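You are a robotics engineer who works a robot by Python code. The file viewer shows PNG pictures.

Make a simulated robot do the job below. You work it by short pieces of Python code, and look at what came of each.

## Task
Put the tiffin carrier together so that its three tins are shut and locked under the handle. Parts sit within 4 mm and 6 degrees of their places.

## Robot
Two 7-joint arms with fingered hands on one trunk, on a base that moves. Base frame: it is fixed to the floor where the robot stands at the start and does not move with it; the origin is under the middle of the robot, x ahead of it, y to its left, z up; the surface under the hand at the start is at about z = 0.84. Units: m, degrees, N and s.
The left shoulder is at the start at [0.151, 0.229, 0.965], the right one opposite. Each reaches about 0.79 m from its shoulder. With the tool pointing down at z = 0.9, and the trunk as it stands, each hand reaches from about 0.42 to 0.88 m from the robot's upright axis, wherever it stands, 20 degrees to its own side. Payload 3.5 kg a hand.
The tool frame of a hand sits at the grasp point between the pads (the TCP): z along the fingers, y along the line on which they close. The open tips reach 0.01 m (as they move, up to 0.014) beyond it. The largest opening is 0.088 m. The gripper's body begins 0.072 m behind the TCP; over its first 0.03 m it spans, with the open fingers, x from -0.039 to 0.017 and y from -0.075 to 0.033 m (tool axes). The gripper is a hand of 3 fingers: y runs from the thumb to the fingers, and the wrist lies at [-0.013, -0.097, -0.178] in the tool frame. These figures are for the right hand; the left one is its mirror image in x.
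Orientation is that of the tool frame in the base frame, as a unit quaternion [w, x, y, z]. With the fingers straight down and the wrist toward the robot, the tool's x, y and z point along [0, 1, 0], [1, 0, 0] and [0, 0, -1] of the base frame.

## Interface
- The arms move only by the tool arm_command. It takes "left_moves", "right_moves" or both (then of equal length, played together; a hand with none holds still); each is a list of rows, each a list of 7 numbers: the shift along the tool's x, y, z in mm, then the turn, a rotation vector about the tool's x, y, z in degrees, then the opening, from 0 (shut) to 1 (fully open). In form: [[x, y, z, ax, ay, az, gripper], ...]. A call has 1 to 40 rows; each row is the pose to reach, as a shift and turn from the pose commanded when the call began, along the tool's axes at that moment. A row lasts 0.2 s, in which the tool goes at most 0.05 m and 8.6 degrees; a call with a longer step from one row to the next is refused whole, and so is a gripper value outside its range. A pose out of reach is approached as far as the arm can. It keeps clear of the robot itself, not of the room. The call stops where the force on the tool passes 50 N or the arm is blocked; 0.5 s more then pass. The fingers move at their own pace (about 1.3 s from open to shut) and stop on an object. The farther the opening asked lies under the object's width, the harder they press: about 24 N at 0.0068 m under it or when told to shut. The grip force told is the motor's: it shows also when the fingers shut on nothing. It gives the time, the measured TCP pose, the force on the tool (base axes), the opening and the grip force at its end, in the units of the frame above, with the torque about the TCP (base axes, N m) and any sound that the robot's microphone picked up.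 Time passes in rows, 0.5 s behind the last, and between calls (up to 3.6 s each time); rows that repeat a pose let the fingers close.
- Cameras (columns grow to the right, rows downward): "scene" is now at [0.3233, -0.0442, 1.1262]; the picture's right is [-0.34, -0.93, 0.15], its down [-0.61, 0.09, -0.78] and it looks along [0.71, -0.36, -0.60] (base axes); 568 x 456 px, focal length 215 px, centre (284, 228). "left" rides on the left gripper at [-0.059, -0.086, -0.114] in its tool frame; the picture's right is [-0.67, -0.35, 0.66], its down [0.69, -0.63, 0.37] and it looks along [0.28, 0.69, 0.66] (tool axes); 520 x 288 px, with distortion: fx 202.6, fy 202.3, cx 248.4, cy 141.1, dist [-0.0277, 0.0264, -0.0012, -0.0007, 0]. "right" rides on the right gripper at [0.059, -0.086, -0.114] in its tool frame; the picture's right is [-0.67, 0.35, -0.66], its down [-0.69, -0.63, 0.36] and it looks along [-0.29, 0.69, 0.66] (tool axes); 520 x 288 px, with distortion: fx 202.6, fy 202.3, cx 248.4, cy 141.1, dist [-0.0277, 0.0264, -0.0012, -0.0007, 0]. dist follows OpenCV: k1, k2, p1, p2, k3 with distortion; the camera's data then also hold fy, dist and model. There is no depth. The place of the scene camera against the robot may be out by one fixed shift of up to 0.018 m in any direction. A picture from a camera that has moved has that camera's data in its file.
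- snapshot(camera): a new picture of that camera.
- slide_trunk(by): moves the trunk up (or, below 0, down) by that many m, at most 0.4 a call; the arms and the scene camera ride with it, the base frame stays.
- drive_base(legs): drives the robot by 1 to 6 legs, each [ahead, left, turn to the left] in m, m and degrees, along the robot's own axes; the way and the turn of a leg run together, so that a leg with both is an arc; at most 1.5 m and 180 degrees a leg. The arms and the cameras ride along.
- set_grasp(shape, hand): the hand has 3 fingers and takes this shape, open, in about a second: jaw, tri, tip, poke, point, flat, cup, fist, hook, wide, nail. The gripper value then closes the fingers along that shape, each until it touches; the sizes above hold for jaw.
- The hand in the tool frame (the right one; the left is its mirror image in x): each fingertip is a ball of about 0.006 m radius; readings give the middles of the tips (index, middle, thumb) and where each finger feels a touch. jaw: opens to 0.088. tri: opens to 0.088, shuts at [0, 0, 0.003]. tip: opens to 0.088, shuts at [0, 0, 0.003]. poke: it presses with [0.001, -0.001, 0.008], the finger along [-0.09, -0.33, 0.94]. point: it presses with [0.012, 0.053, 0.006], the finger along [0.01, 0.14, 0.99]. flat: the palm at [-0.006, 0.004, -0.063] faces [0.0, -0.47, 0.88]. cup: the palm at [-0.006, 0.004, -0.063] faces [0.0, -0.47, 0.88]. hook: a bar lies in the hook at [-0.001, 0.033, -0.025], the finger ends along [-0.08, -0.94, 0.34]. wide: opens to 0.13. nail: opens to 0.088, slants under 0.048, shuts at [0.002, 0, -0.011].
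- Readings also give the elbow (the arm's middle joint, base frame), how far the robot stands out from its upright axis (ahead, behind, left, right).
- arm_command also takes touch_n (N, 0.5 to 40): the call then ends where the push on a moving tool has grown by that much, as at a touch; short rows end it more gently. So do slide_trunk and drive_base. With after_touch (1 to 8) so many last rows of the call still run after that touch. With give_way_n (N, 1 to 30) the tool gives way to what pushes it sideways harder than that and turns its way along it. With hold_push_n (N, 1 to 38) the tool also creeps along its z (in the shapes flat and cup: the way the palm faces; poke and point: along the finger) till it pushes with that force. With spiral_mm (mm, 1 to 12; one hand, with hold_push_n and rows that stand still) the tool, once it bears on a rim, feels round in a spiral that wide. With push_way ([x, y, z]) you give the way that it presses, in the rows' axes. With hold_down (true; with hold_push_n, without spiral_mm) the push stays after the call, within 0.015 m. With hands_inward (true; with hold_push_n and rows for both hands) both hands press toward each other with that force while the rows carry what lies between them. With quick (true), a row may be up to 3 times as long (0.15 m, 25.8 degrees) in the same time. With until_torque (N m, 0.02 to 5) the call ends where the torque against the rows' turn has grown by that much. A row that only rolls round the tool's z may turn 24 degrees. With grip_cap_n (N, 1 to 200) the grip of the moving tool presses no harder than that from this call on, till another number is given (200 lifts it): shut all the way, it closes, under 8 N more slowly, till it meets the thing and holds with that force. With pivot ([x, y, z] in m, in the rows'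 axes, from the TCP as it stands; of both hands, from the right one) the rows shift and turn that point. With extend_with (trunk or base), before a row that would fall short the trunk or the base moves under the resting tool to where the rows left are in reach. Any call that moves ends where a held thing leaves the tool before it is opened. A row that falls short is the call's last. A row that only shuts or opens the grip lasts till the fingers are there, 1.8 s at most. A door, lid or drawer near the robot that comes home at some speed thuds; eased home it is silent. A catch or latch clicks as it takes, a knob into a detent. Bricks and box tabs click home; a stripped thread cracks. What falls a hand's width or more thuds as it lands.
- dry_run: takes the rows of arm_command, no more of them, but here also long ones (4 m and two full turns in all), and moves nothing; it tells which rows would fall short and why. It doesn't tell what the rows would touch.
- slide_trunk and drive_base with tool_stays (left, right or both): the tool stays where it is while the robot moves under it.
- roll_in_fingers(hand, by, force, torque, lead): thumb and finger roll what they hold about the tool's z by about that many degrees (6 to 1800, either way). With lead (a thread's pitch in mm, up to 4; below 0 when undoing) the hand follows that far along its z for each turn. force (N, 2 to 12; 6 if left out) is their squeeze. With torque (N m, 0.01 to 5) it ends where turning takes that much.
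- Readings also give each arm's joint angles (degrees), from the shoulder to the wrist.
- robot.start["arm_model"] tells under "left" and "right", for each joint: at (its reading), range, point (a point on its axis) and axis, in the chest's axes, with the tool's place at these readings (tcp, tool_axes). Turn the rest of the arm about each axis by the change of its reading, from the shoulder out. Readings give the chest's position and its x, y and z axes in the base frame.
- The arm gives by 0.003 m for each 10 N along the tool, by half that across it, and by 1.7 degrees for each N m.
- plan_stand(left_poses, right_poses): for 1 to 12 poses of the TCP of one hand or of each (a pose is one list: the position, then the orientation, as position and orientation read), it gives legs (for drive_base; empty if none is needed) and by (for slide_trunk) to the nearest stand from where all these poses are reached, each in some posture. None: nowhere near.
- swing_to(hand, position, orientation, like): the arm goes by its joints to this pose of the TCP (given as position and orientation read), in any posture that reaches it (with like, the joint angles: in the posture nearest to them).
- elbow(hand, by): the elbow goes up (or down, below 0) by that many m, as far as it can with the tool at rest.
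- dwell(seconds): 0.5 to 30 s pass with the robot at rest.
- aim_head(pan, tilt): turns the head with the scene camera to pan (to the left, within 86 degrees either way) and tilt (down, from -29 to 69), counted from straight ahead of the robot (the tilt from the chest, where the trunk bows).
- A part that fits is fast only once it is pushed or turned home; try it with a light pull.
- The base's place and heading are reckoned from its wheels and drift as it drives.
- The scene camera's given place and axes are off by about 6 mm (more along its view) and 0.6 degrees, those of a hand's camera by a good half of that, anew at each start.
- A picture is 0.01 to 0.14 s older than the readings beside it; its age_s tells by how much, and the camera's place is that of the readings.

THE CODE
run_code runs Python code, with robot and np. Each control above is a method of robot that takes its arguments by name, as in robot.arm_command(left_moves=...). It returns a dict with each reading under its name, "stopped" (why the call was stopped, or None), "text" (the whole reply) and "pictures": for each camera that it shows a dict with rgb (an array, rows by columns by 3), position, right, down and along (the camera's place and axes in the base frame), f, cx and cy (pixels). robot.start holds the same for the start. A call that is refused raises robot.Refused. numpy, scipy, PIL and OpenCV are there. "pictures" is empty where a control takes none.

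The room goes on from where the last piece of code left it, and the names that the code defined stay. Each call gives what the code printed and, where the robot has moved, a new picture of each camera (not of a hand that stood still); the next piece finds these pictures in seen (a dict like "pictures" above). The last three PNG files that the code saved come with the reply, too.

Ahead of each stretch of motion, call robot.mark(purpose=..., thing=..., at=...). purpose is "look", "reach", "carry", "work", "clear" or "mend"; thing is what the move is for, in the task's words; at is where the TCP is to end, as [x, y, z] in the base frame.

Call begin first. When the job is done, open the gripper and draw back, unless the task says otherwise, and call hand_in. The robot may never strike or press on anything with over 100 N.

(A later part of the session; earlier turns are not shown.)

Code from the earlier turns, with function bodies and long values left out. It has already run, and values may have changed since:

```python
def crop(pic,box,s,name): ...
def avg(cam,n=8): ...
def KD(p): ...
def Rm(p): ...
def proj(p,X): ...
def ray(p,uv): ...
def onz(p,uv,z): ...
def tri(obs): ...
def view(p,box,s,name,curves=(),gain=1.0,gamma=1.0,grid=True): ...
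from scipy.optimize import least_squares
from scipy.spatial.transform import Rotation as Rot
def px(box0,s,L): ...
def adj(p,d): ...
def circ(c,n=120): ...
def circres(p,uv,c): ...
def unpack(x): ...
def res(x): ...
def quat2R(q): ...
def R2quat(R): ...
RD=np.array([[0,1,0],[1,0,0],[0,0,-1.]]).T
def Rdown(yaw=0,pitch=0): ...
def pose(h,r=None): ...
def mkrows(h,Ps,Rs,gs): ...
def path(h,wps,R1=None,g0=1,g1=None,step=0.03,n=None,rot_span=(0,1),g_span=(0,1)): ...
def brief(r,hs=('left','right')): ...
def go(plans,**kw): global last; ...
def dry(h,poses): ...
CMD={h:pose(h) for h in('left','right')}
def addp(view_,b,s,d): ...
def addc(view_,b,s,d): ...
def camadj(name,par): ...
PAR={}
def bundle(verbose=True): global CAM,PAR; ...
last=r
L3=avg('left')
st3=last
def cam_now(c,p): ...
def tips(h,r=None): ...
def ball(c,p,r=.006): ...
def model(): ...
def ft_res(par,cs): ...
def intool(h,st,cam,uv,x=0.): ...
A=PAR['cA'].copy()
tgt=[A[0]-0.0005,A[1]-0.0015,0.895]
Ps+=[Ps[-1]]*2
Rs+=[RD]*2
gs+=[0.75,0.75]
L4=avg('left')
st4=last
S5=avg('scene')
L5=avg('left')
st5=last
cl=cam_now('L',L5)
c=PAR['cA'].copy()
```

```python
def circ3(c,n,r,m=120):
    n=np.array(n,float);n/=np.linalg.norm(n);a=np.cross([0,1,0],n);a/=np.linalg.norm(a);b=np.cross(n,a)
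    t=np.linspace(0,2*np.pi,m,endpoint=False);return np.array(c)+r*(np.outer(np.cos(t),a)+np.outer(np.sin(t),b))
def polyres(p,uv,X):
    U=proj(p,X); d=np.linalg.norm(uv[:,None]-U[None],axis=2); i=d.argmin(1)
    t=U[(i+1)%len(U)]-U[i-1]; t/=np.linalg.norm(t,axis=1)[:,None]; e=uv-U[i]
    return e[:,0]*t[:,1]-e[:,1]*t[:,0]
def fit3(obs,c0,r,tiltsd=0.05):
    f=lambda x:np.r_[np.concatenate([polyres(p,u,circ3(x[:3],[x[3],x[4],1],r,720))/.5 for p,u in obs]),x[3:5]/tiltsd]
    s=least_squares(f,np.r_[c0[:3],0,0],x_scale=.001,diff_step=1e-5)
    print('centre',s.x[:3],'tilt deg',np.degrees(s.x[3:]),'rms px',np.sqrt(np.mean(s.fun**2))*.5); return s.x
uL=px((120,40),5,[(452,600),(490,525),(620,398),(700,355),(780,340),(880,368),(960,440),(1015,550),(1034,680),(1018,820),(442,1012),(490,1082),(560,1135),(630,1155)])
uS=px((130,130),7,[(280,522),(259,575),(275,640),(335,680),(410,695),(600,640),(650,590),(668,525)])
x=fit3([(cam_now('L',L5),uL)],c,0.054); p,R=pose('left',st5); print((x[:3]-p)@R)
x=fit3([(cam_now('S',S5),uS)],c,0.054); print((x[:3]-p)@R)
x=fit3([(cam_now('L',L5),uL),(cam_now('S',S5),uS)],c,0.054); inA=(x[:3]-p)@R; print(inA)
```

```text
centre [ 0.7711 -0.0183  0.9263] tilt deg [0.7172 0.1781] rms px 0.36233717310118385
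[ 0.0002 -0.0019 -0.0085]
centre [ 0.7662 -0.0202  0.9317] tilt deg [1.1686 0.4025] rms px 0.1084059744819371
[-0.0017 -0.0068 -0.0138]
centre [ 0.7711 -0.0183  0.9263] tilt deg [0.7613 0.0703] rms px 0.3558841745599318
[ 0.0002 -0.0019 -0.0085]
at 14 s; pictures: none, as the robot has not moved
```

```python
B=PAR['cB'].copy()
CMD['left']=pose('left')
t=np.array([B[0]+0.0015,B[1]-0.0002,0.972])
robot.mark(purpose='carry',thing='middle tin',at=[t[0],t[1],0.95])
wp=[[0.773,-0.018,1.06],[0.771,-0.028,1.108],[0.765,-0.07,1.128],[0.754,-0.135,1.128],[t[0],t[1]+0.004,1.112],[t[0],t[1],1.08],t]
pl=path('left',wp,RD,g0=0.75,step=0.028); print(len(pl[0]))
r=go({'left':pl})
S6=avg('scene');L6=avg('left');R6=avg('right');st6=last
p,R=pose('left'); cA=np.r_[p+R@inA,0.054]
view(cam_now('L',L6),(120,40,420,288),5,'a.png',[circ(cA),(circ(PAR['cB']),(0,255,0))],gamma=0.6)
view(cam_now('S',S6),(200,130,360,270),8,'b.png',[circ(cA),(circ(PAR['cB']),(0,255,0))],gamma=0.6)
view(cam_now('R',R6),(0,40,170,220),7,'c.png',[circ(cA),(circ(PAR['cB']),(0,255,0))],gamma=0.6)
```

```text
24
t 19.2 stopped: None
   left_position: [0.7467, -0.1789, 0.9709]
   left_orientation: [0.001, 0.709, 0.705, 0.001]
   left_contact_force: [0.3, 0.0, -1.4]
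   left_ft_torque: [0.0, 0.02, 0.0]
   left_finger_gap: 0.1017
   left_grasp_force: 14.5
   left_shape: wide
   left_fingertips: [[-0.0043, 0.0594, -0.0022], [0.0102, 0.0578, 0.0005], [-0.0006, -0.0608, -0.0044]]
   left_touch: [[-0.0053, 0.0549, -0.0074], [0.0086, 0.0542, -0.0001], [-0.0002, -0.0554, -0.0105]]
   left_joint angles: [133.2, 26.0, -95.0, 92.4, 106.6, -87.0, 122.9]
   left_elbow: [0.5979, 0.111, 1.2234]
   left joints allow a turn about the tool's z of: [150.0, -30.0]
   trunk travel left (down, up): [-0.149, 0.306]
   robot x, y, heading: [0.2309, -0.076, -0.0]
   chest position: [0.2787, -0.0779, 1.0652]
   head pan, tilt: [-13.9, 36.1]
at 19 s; pictures: scene, left, a.png, b.png, c.png
```

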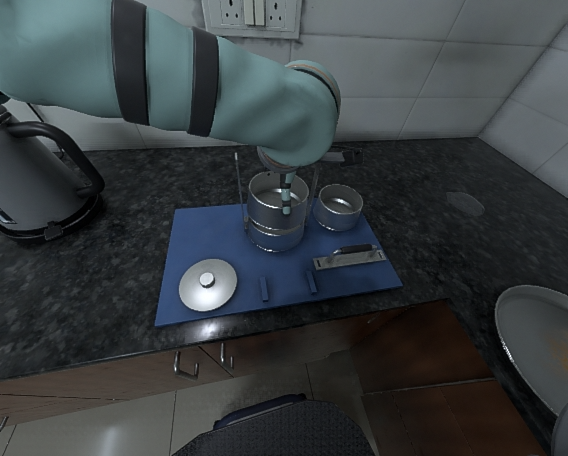

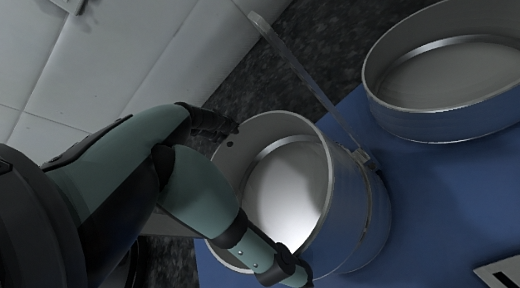

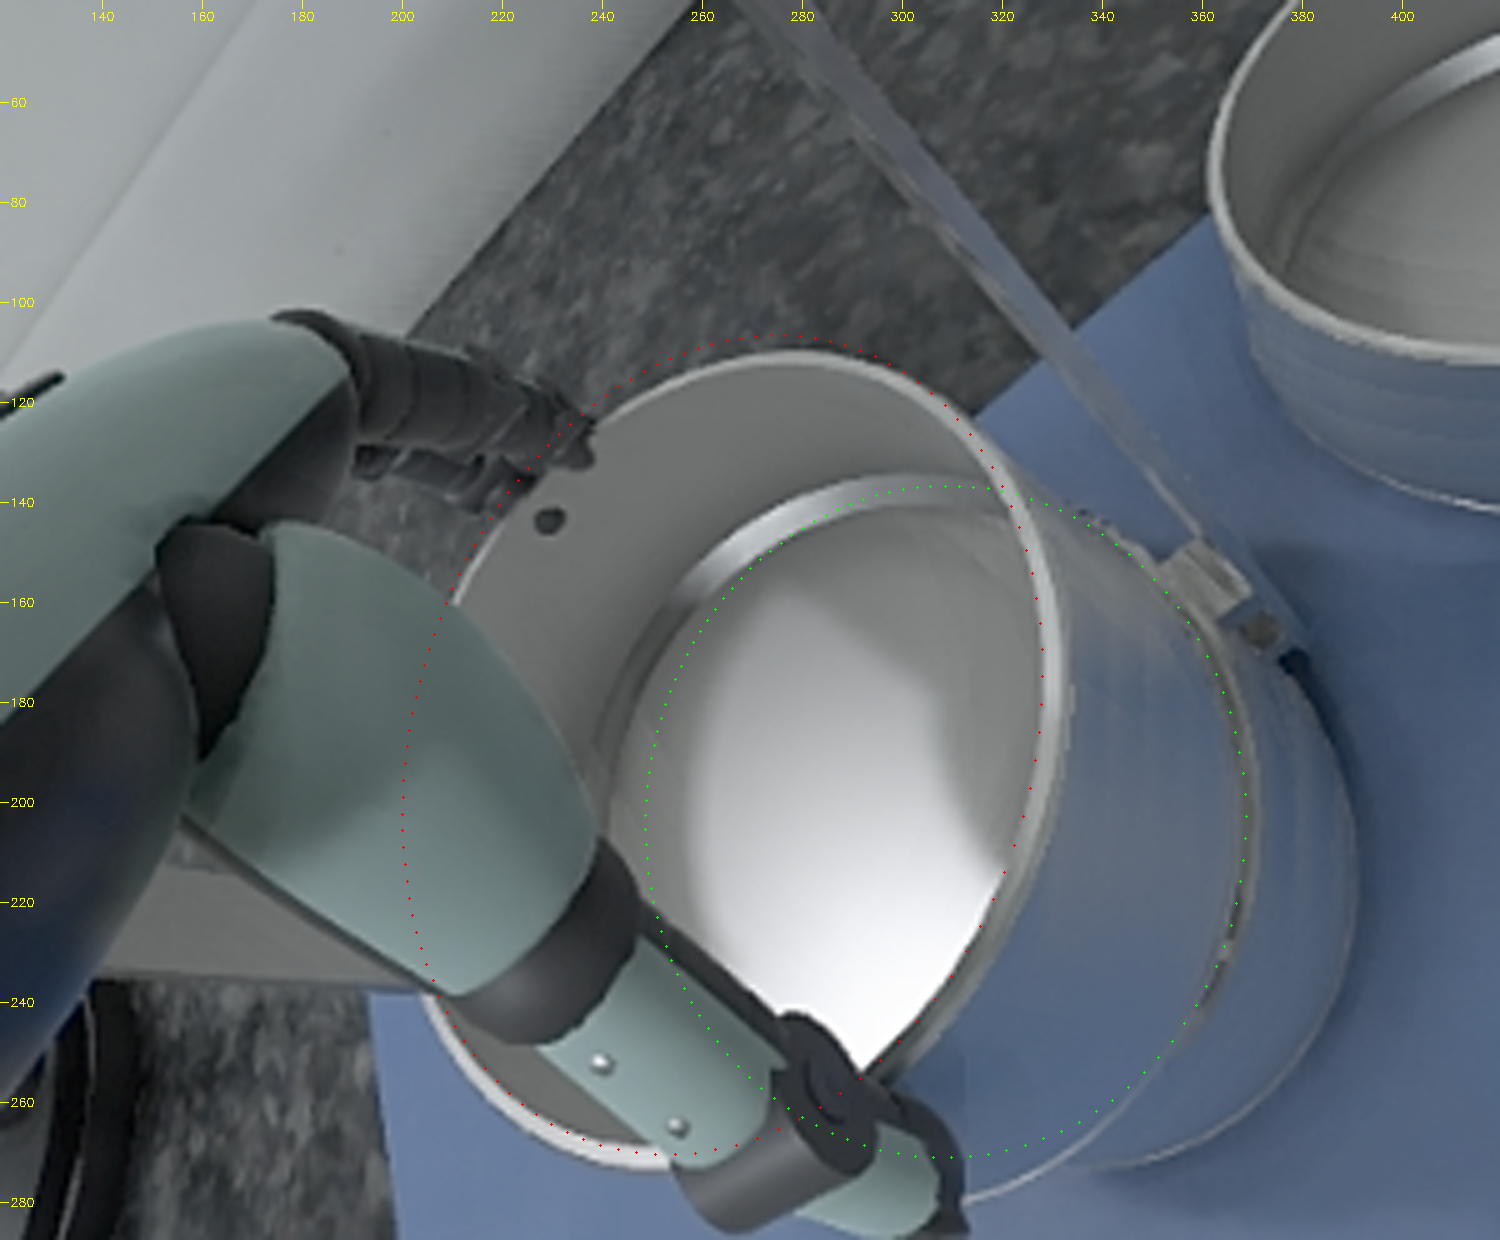

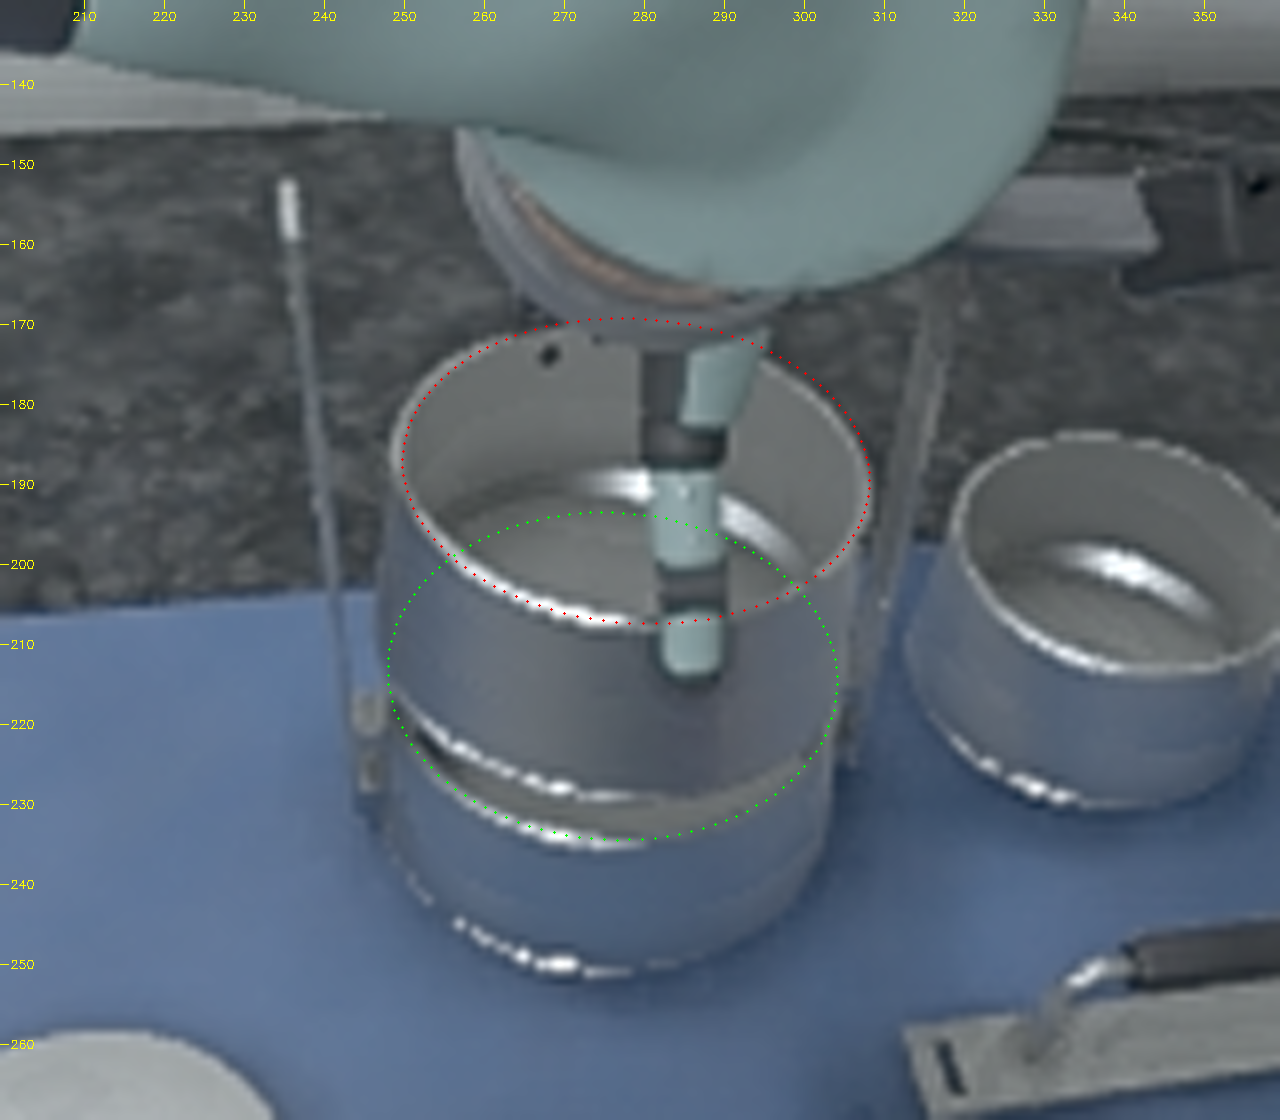

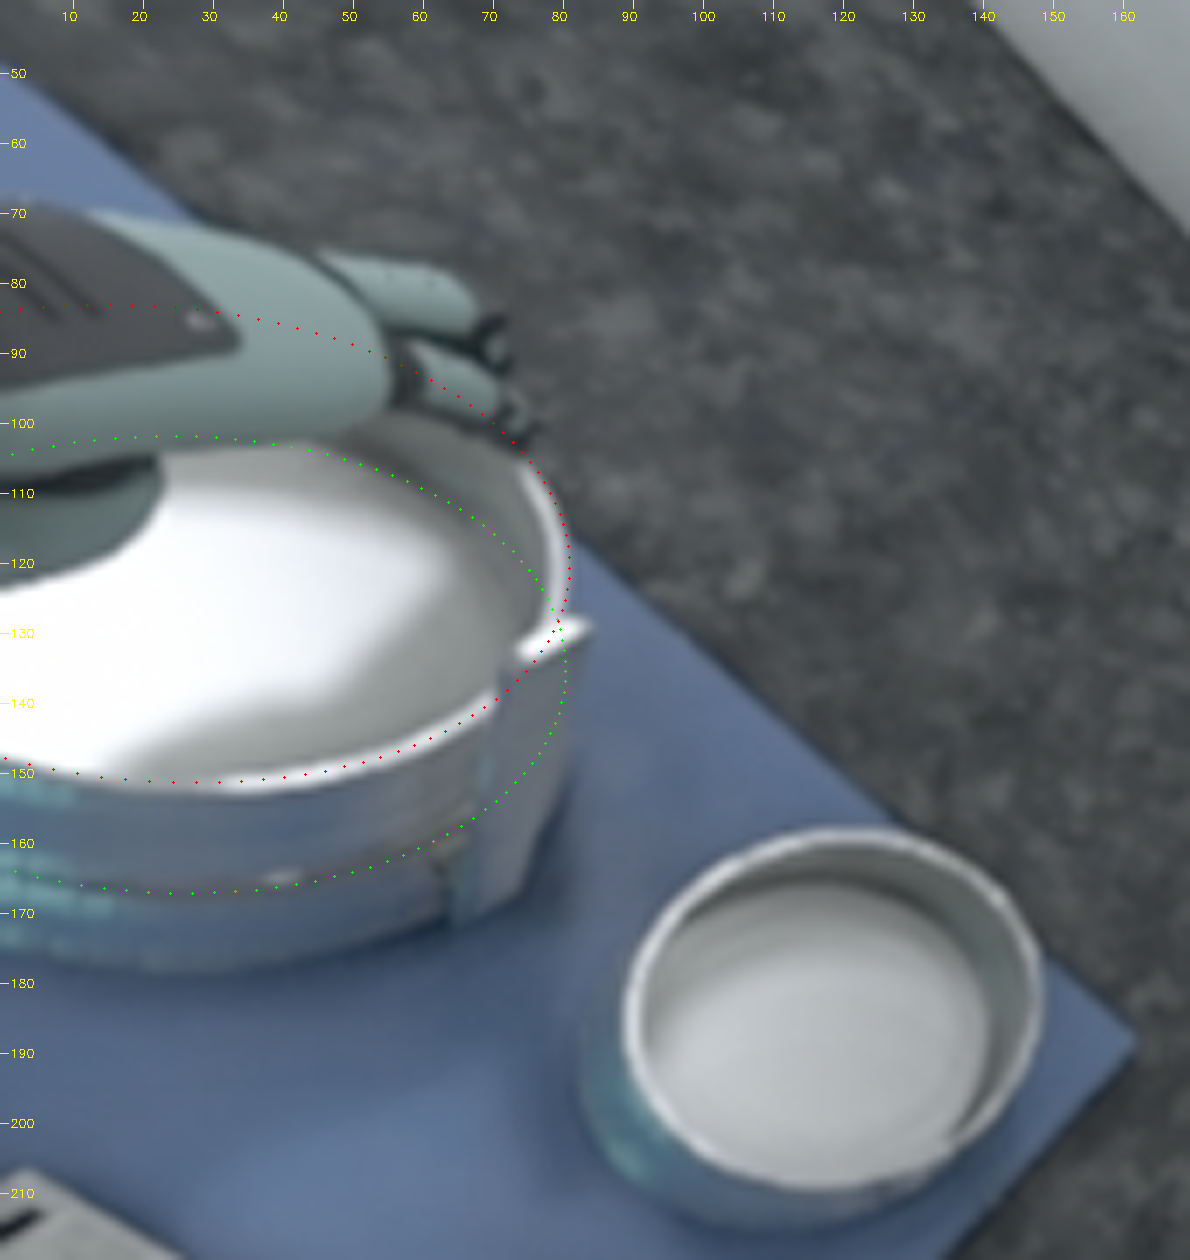

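```python
uL=px((120,40),5,[(455,600),(495,530),(625,410),(700,372),(790,357),(890,382),(975,455),(1030,560),(1051,680),(1035,820),(428,1000),(480,1085),(560,1143),(650,1163)])
uS=px((200,130),8,[(500,338),(430,385),(397,450),(420,520),(490,587),(560,612),(640,626),(760,609),(830,565),(864,490),(840,420),(790,367)])
uR=px((0,40),7,[(530,478),(553,540),(556,600),(480,710),(400,752),(320,775),(250,783)])
o=[(cam_now('L',L6),uL),(cam_now('S',S6),uS),(cam_now('R',R6),uR)]
x=fit3(o[:1],cA,0.054); x=fit3(o[1:],cA,0.054); x=fit3(o,cA,0.054); print(PAR['cB'])
view(cam_now('L',L6),(225,0,325,90),12,'a.png',gamma=0.6)
view(cam_now('L',L6),(350,0,520,160),8,'b.png',model(),gamma=0.6)
view(cam_now('L',L6),(450,230,520,288),12,'c.png',model(),gamma=0.6)
```

```text
centre [ 0.7442 -0.1775  0.9775] tilt deg [ 0.9303 -2.9835] rms px 0.3228466269654597
centre [ 0.7431 -0.1778  0.9802] tilt deg [-0.072  -2.0728] rms px 0.2805540370710727
centre [ 0.7441 -0.1776  0.9779] tilt deg [ 1.0092 -2.7048] rms px 0.47023310143454905
[ 0.7468 -0.1763  0.909   0.0591]
at 19 s; pictures: a.png, b.png, c.png
```

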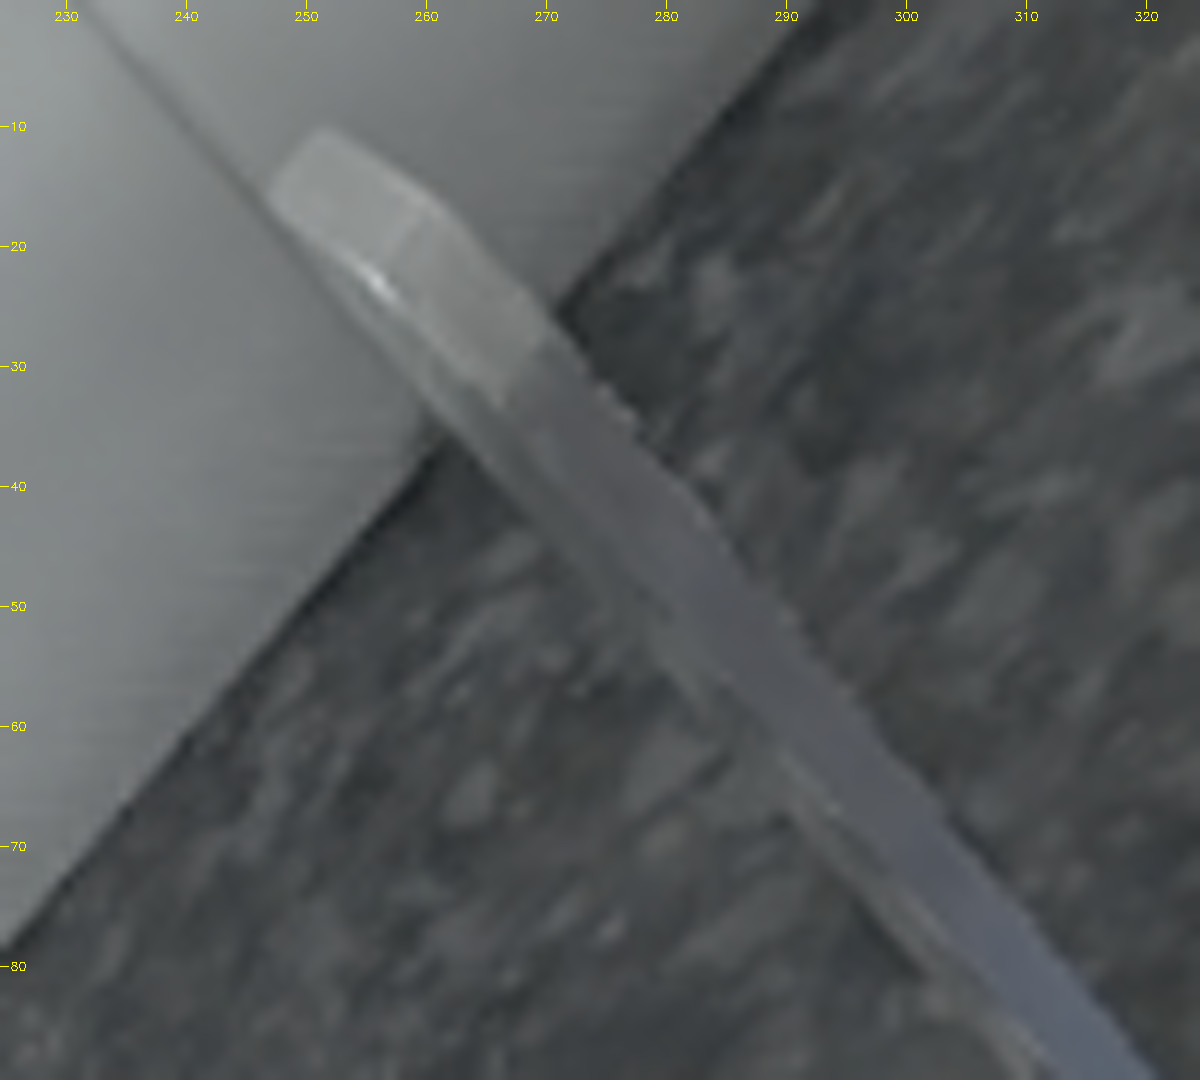

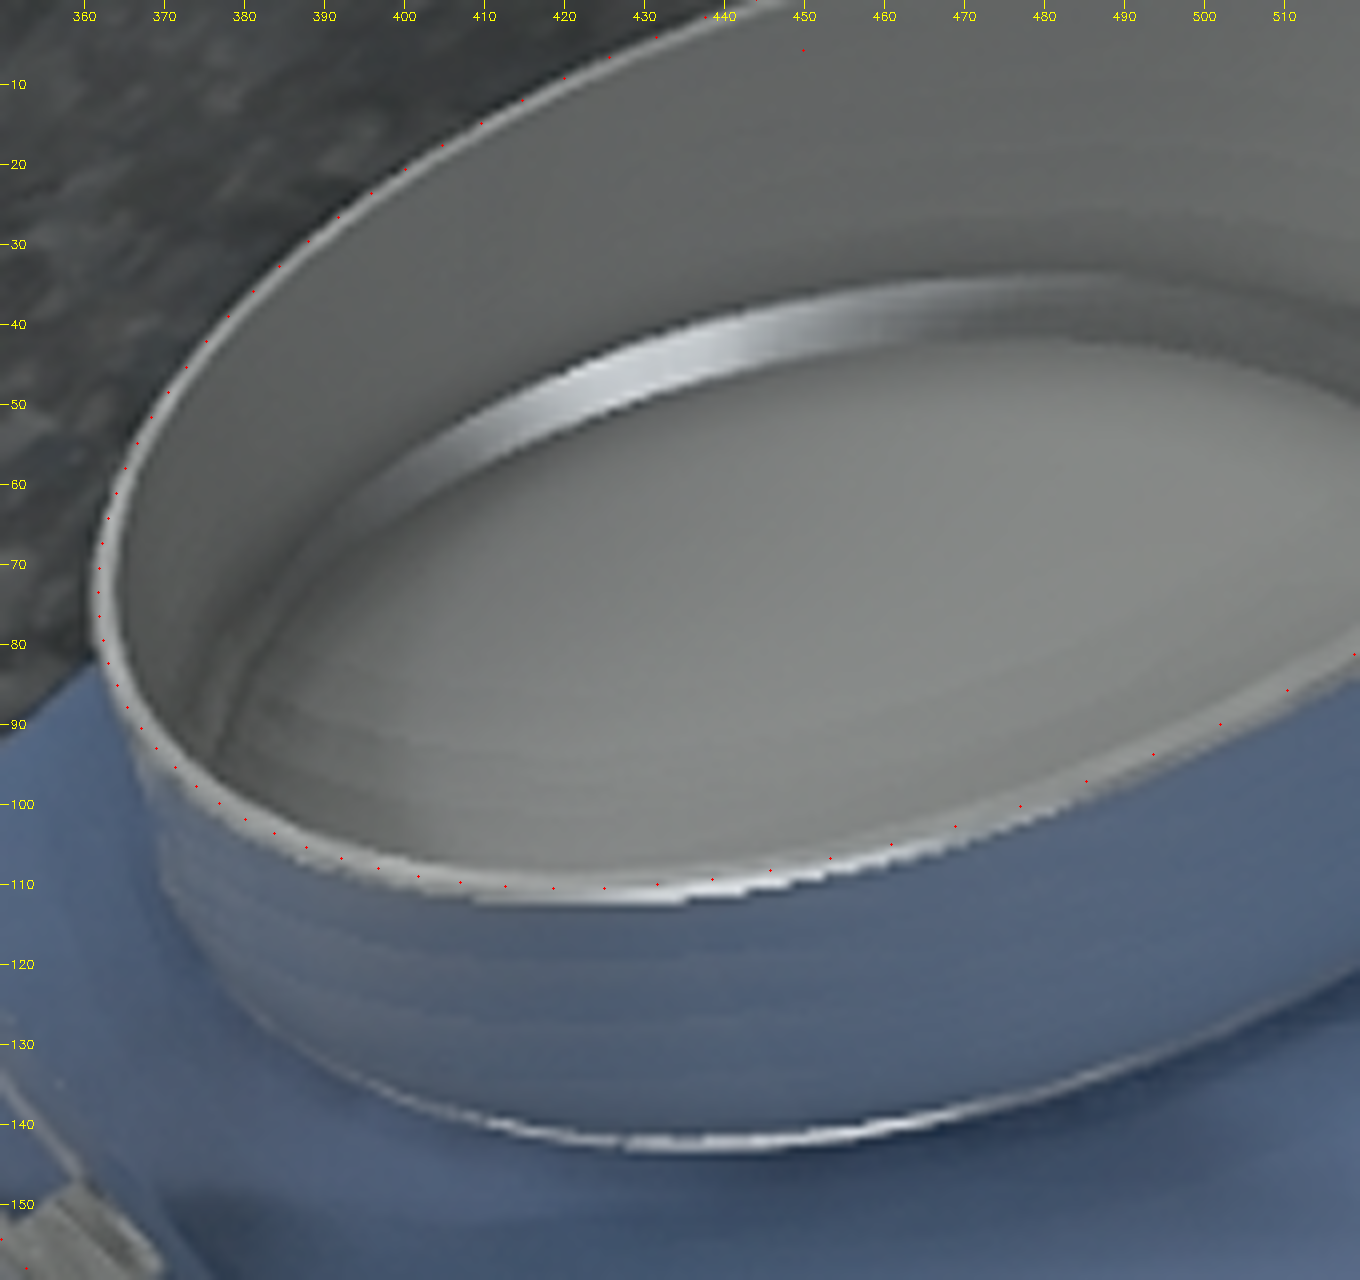

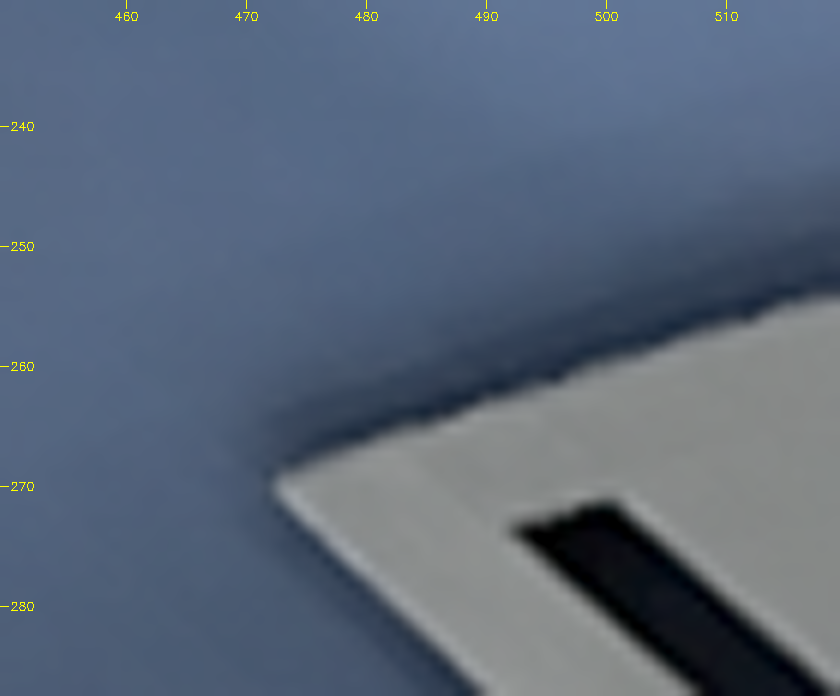

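```python
def corr(h,c,n,ctgt):
    # TCP pose that brings held point c (axis n) to ctgt, upright
    p,R=pose(h); n=np.array(n,float); n/=np.linalg.norm(n)
    D=Rot.from_rotvec(np.cross(n,[0,0,1])).as_matrix()
    return np.array(ctgt)+D@(p-c),D@R
CMD['left']=pose('left')
p1,R1_=corr('left',x[:3],[x[3]*.9,x[4]*.9,1],[B[0],B[1],0.972])
print(p1)
Ps,Rs,gs=path('left',[p1],R1_,g0=0.75,n=2)
for k in range(1,6): Ps.append(p1-[0,0,0.003*k]);Rs.append(R1_);gs.append(0.75)
r=go({'left':(Ps,Rs,gs)},touch_n=4)
S7=avg('scene');L7=avg('left');R7=avg('right');st7=last
cA=np.r_[B[:2],0.962,0.054]
view(cam_now('L',L7),(120,40,420,288),5,'a.png',[circ(cA),(circ(PAR['cB']),(0,255,0))],gamma=0.6)
view(cam_now('S',S7),(200,130,360,270),8,'b.png',[circ(cA),(circ(PAR['cB']),(0,255,0))],gamma=0.6)
```

```text
[ 0.7495 -0.1779  0.9651]
t 21.3 stopped: stopped in row 7 (left hand): the force on the tool changed by as much as was asked; the commanded pose now lies on the row's line, as far along as the tool got
   left_position: [0.7502, -0.1764, 0.954]
   left_orientation: [0.021, 0.709, 0.705, -0.008]
   left_contact_force: [0.0, 0.9, 0.6]
   left_ft_torque: [-0.01, -0.07, -0.01]
   left_finger_gap: 0.1008
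   left_grasp_force: 11.1
   left_shape: wide
   left_fingertips: [[-0.0055, 0.0588, -0.003], [0.0083, 0.0584, -0.0004], [-0.0006, -0.0608, -0.0044]]
   left_touch: [[-0.005, 0.0551, -0.0067], [0.0084, 0.0553, 0.0004], [-0.0003, -0.0556, -0.0106]]
   left_joint angles: [130.9, 26.7, -95.7, 94.6, 101.2, -83.9, 125.5]
   left_elbow: [0.6066, 0.1173, 1.211]
   left joints allow a turn about the tool's z of: [160.0, -40.0]
   trunk travel left (down, up): [-0.148, 0.306]
   robot x, y, heading: [0.2309, -0.076, -0.0]
   chest position: [0.2784, -0.0778, 1.0652]
   head pan, tilt: [-13.9, 36.1]
   stopped in row 7 (left hand): the force on the tool changed by as much as was asked; the commanded pose now lies on the row's line, as far along as the tool got
at 21 s; pictures: scene, left, a.png, b.png
```

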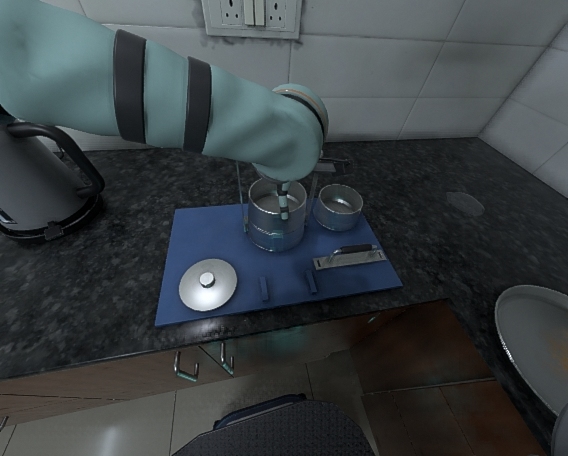

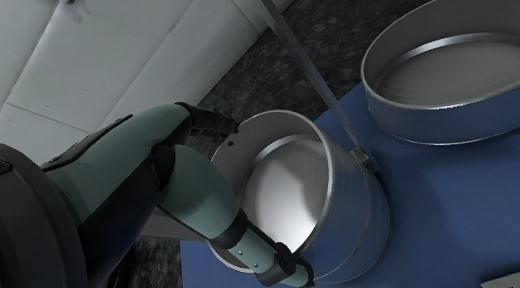

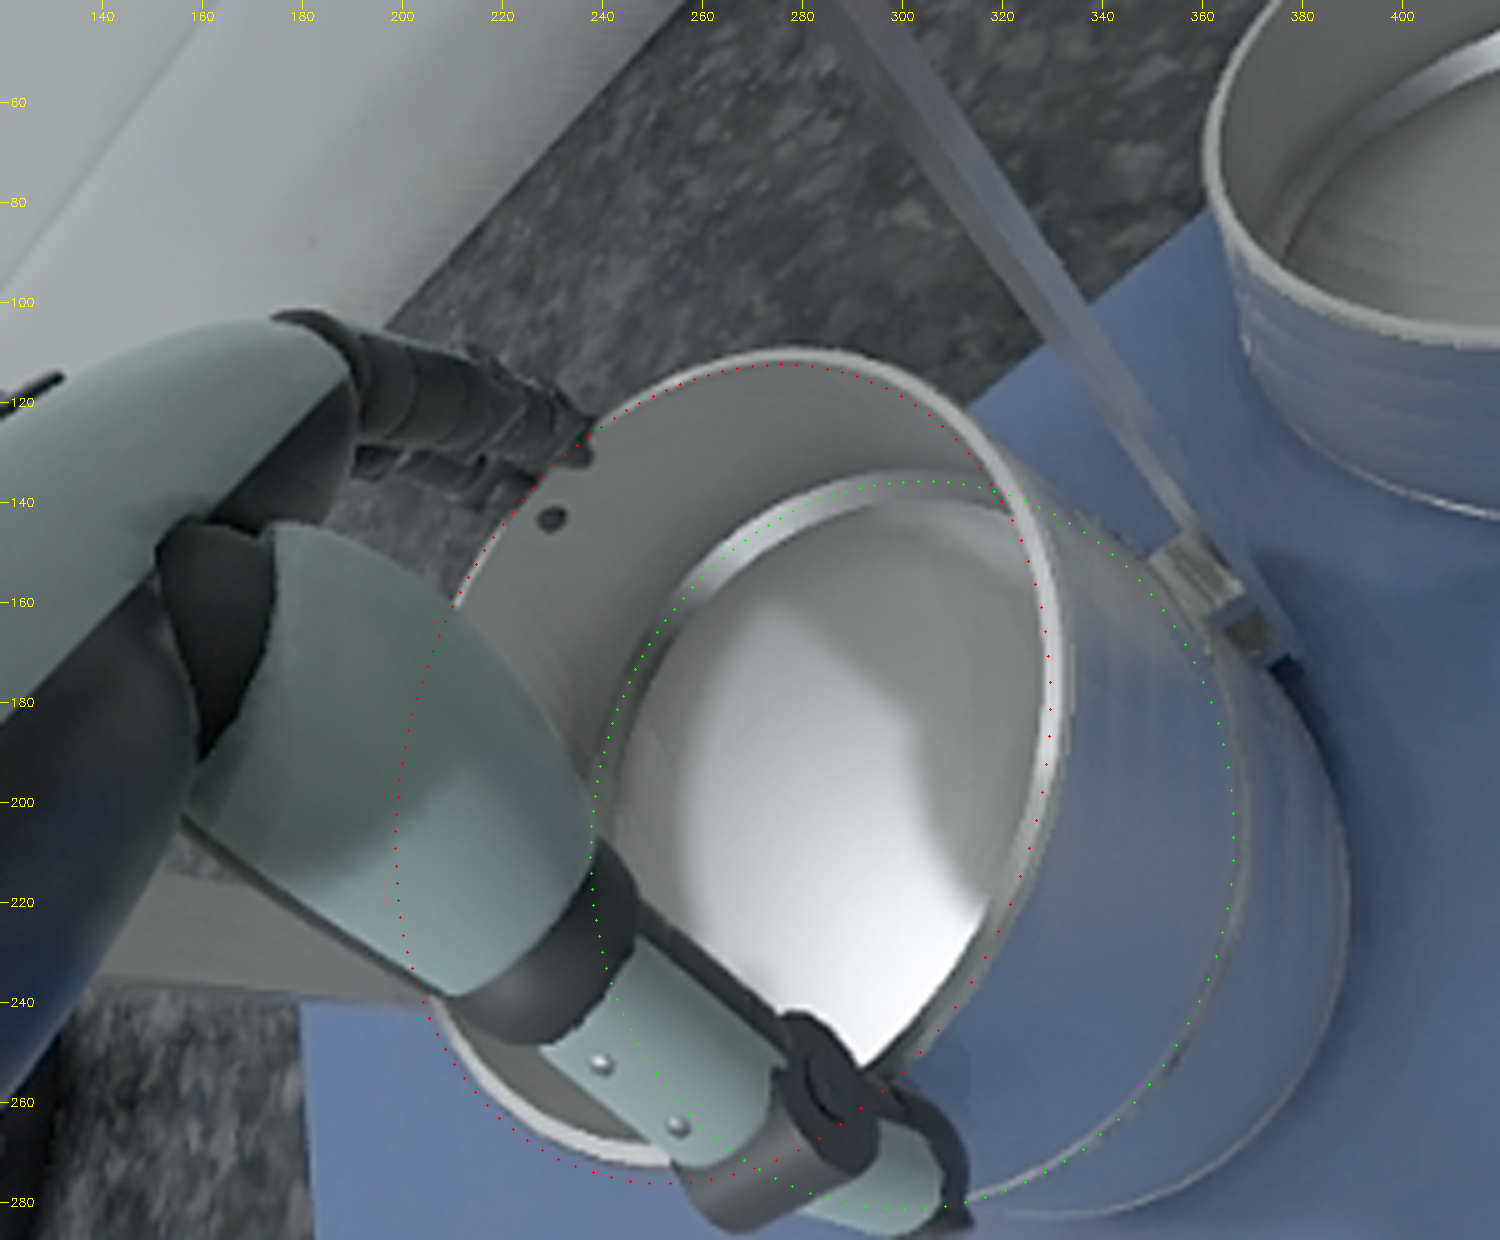

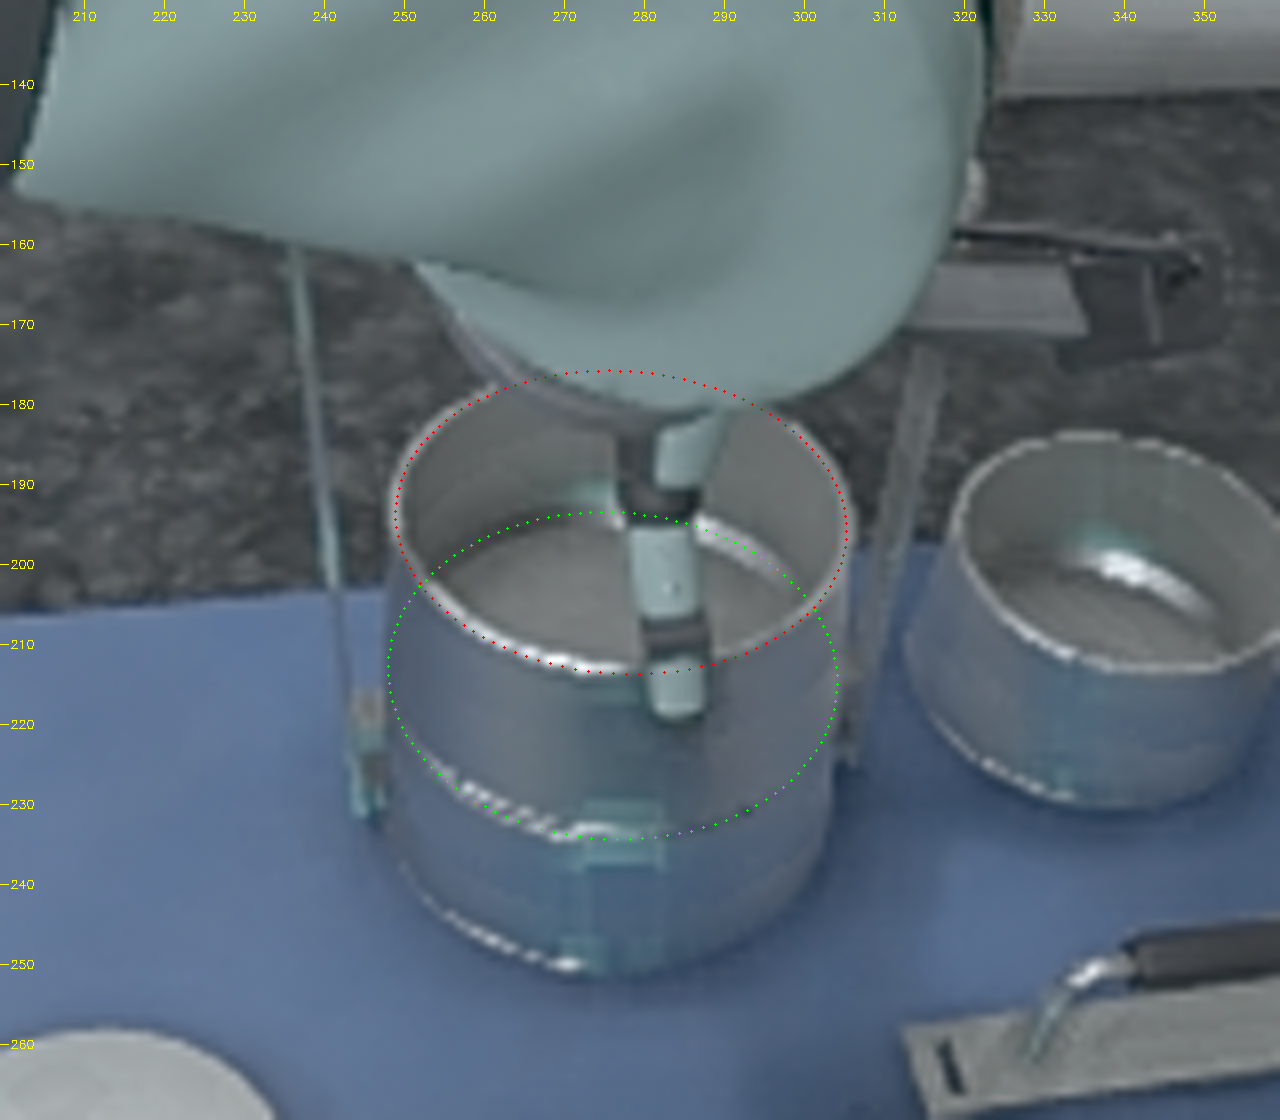

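```python
uL=px((120,40),5,[(455,600),(495,530),(625,408),(700,370),(790,354),(890,380),(975,452),(1030,560),(1051,680),(1035,820),(436,1000),(485,1083),(560,1138),(650,1160)])
uS=px((200,130),8,[(480,392),(420,440),(394,505),(420,580),(490,640),(560,663),(620,671),(760,645),(820,598),(848,525),(825,460),(780,415)])
o=[(cam_now('L',L7),uL),(cam_now('S',S7),uS)]
x=fit3(o[:1],cA,0.054);x=fit3(o,cA,0.054)
view(cam_now('R',R7),(0,40,170,220),7,'c.png',[circ(cA),(circ(PAR['cB']),(0,255,0))],gamma=0.6)
```

```text
centre [ 0.7485 -0.1772  0.9613] tilt deg [-0.2985  0.0276] rms px 0.30491021891453884
centre [ 0.7485 -0.1771  0.9612] tilt deg [-0.4897  0.0245] rms px 0.3141749258430771
at 21 s; pictures: c.png
```

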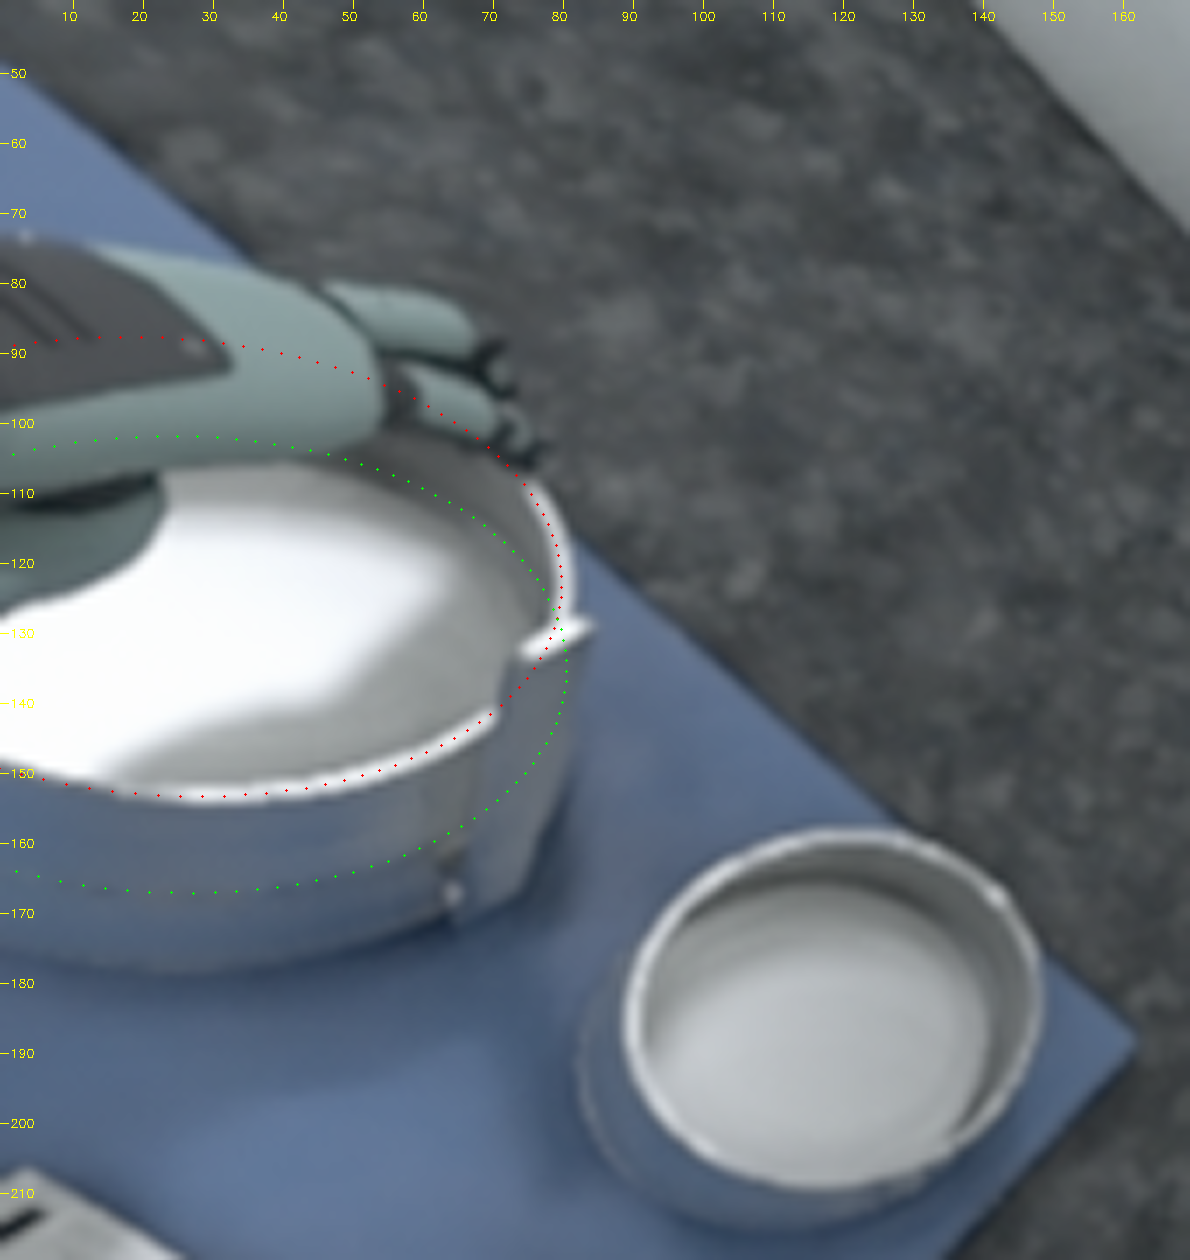

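```python
Cc=PAR['cC'].copy(); K=PAR['pknob'].copy()
robot.mark(purpose='clear',thing='middle tin',at=[0.75,-0.176,1.0])
p,R=pose('left'); CMD['left']=(p,R)
r=go({'left':([p,p+[0,0,.004],p+[0,0,.018],p+[0,0,.04]],[R]*4,[1,1,1,1])})
robot.mark(purpose='reach',thing='top tin',at=[Cc[0],Cc[1],0.895])
last=robot.set_grasp(shape='wide',hand='right')
CMD={h:pose(h) for h in('left','right')}
pl=path('left',[[0.742,-0.174,1.05],[0.715,-0.145,1.085],[0.665,-0.06,1.06],[K[0],K[1],0.985],[K[0],K[1],0.94]],RD,step=0.035)
pr=path('right',[[0.745,-0.345,1.12],[Cc[0],Cc[1],1.0],[Cc[0],Cc[1],0.945]],RD,step=0.04)
d=5; pr=([CMD['right'][0]]*d+pr[0],[CMD['right'][1]]*d+pr[1],[1]*d+pr[2])
print(len(pl[0]),len(pr[0]))
print(robot.dry_run(left_moves=mkrows('left',*pl))['text']);print(robot.dry_run(right_moves=mkrows('right',*pr))['text'])
```

```text
t 23.5 stopped: None
   left_position: [0.7497, -0.1761, 0.9935]
   left_orientation: [0.021, 0.709, 0.705, -0.009]
   left_contact_force: [1.0, 0.2, 0.4]
   left_ft_torque: [0.01, 0.0, -0.03]
   left_finger_gap: 0.1301
   left_grasp_force: 0.0
   left_shape: wide
   left_fingertips: [[-0.0067, 0.0713, -0.0131], [0.0096, 0.0712, -0.0101], [0.0, -0.0714, -0.0129]]
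   left_joint angles: [134.1, 28.4, -93.4, 92.9, 106.8, -86.4, 122.2]
   left_elbow: [0.5962, 0.1186, 1.233]
   left joints allow a turn about the tool's z of: [150.0, -40.0]
   trunk travel left (down, up): [-0.148, 0.306]
   robot x, y, heading: [0.2309, -0.076, -0.0]
   chest position: [0.2782, -0.0778, 1.0653]
   head pan, tilt: [-13.9, 36.1]
14 16
every row is in reach
left fingertips at the last pose, as now bent (base frame): [[0.713, -0.032, 0.954], [0.713, -0.016, 0.952], [0.571, -0.026, 0.954]]
every row is in reach
right fingertips at the last pose, as now bent (base frame): [[0.834, -0.324, 0.958], [0.834, -0.338, 0.957], [0.694, -0.33, 0.959]]
at 24 s; pictures: scene, right, left
```

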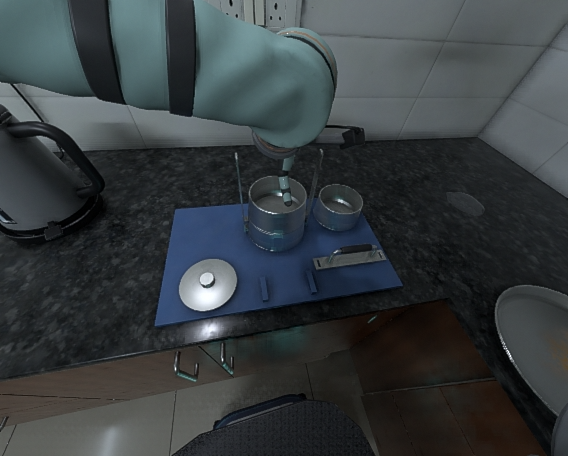

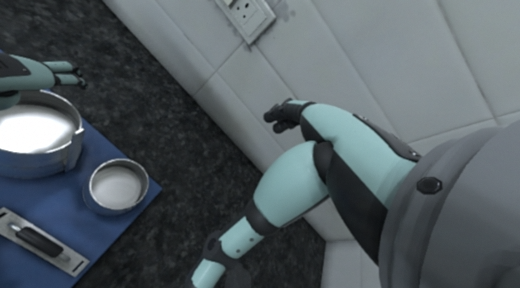

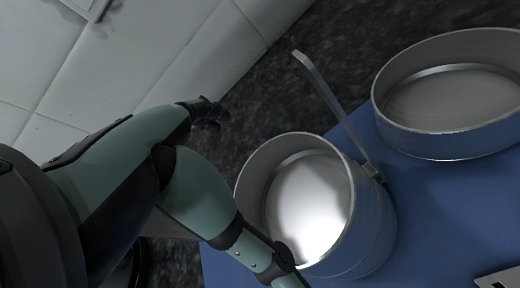

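```python
S8=avg('scene');L8=avg('left');R8=avg('right');st8=last
r=go({'left':pl,'right':pr})
S9=avg('scene');L9=avg('left');R9=avg('right');st9=last
cA2=np.r_[B[:2],0.9612,0.054]
view(cam_now('L',L8),(220,30,520,288),5,'a.png',model()+[circ(cA2)],gamma=0.6)
view(cam_now('R',R9),(0,0,300,288),5,'b.png',model()+[circ(cA2)],gamma=0.6)
view(cam_now('L',L9),(220,0,520,288),5,'c.png',model()+[circ(cA2)],gamma=0.6)
```

```text
t 28.8 stopped: None
   left_position: [0.6414, -0.026, 0.941]
   left_orientation: [-0.004, 0.705, 0.709, 0.001]
   left_contact_force: [-0.8, 0.5, -0.3]
   left_ft_torque: [-0.02, -0.03, 0.03]
   left_finger_gap: 0.1301
   left_grasp_force: 0.1
   left_shape: wide
   left_fingertips: [[-0.0067, 0.0713, -0.0131], [0.0096, 0.0712, -0.0101], [0.0, -0.0714, -0.0129]]
   left_joint angles: [135.0, 52.0, -99.9, 137.3, 99.3, -89.4, 144.0]
   left_elbow: [0.5734, 0.2419, 1.2514]
   right_position: [0.7637, -0.3292, 0.9475]
   right_orientation: [0.0, 0.706, 0.708, 0.001]
   right_contact_force: [0.0, 0.3, -1.0]
   right_ft_torque: [0.01, 0.0, -0.03]
   right_finger_gap: 0.1286
   right_grasp_force: 0.1
   right_shape: wide
   right_fingertips: [[0.0054, 0.0696, -0.0122], [-0.008, 0.0709, -0.0107], [0.0008, -0.0714, -0.0131]]
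   right_joint angles: [94.5, 87.8, -70.5, 123.2, 92.3, -80.5, 87.7]
   right_elbow: [0.487, -0.5661, 1.1386]
   left joints allow a turn about the tool's z of: [150.0, -80.0]
   right joints allow a turn about the tool's z of: [100.0, -110.0]
   trunk travel left (down, up): [-0.148, 0.306]
   robot x, y, heading: [0.2309, -0.076, -0.0]
   chest position: [0.2775, -0.0785, 1.0644]
   head pan, tilt: [-13.9, 36.1]
at 29 s; pictures: scene, right, left, a.png, b.png, c.png
```

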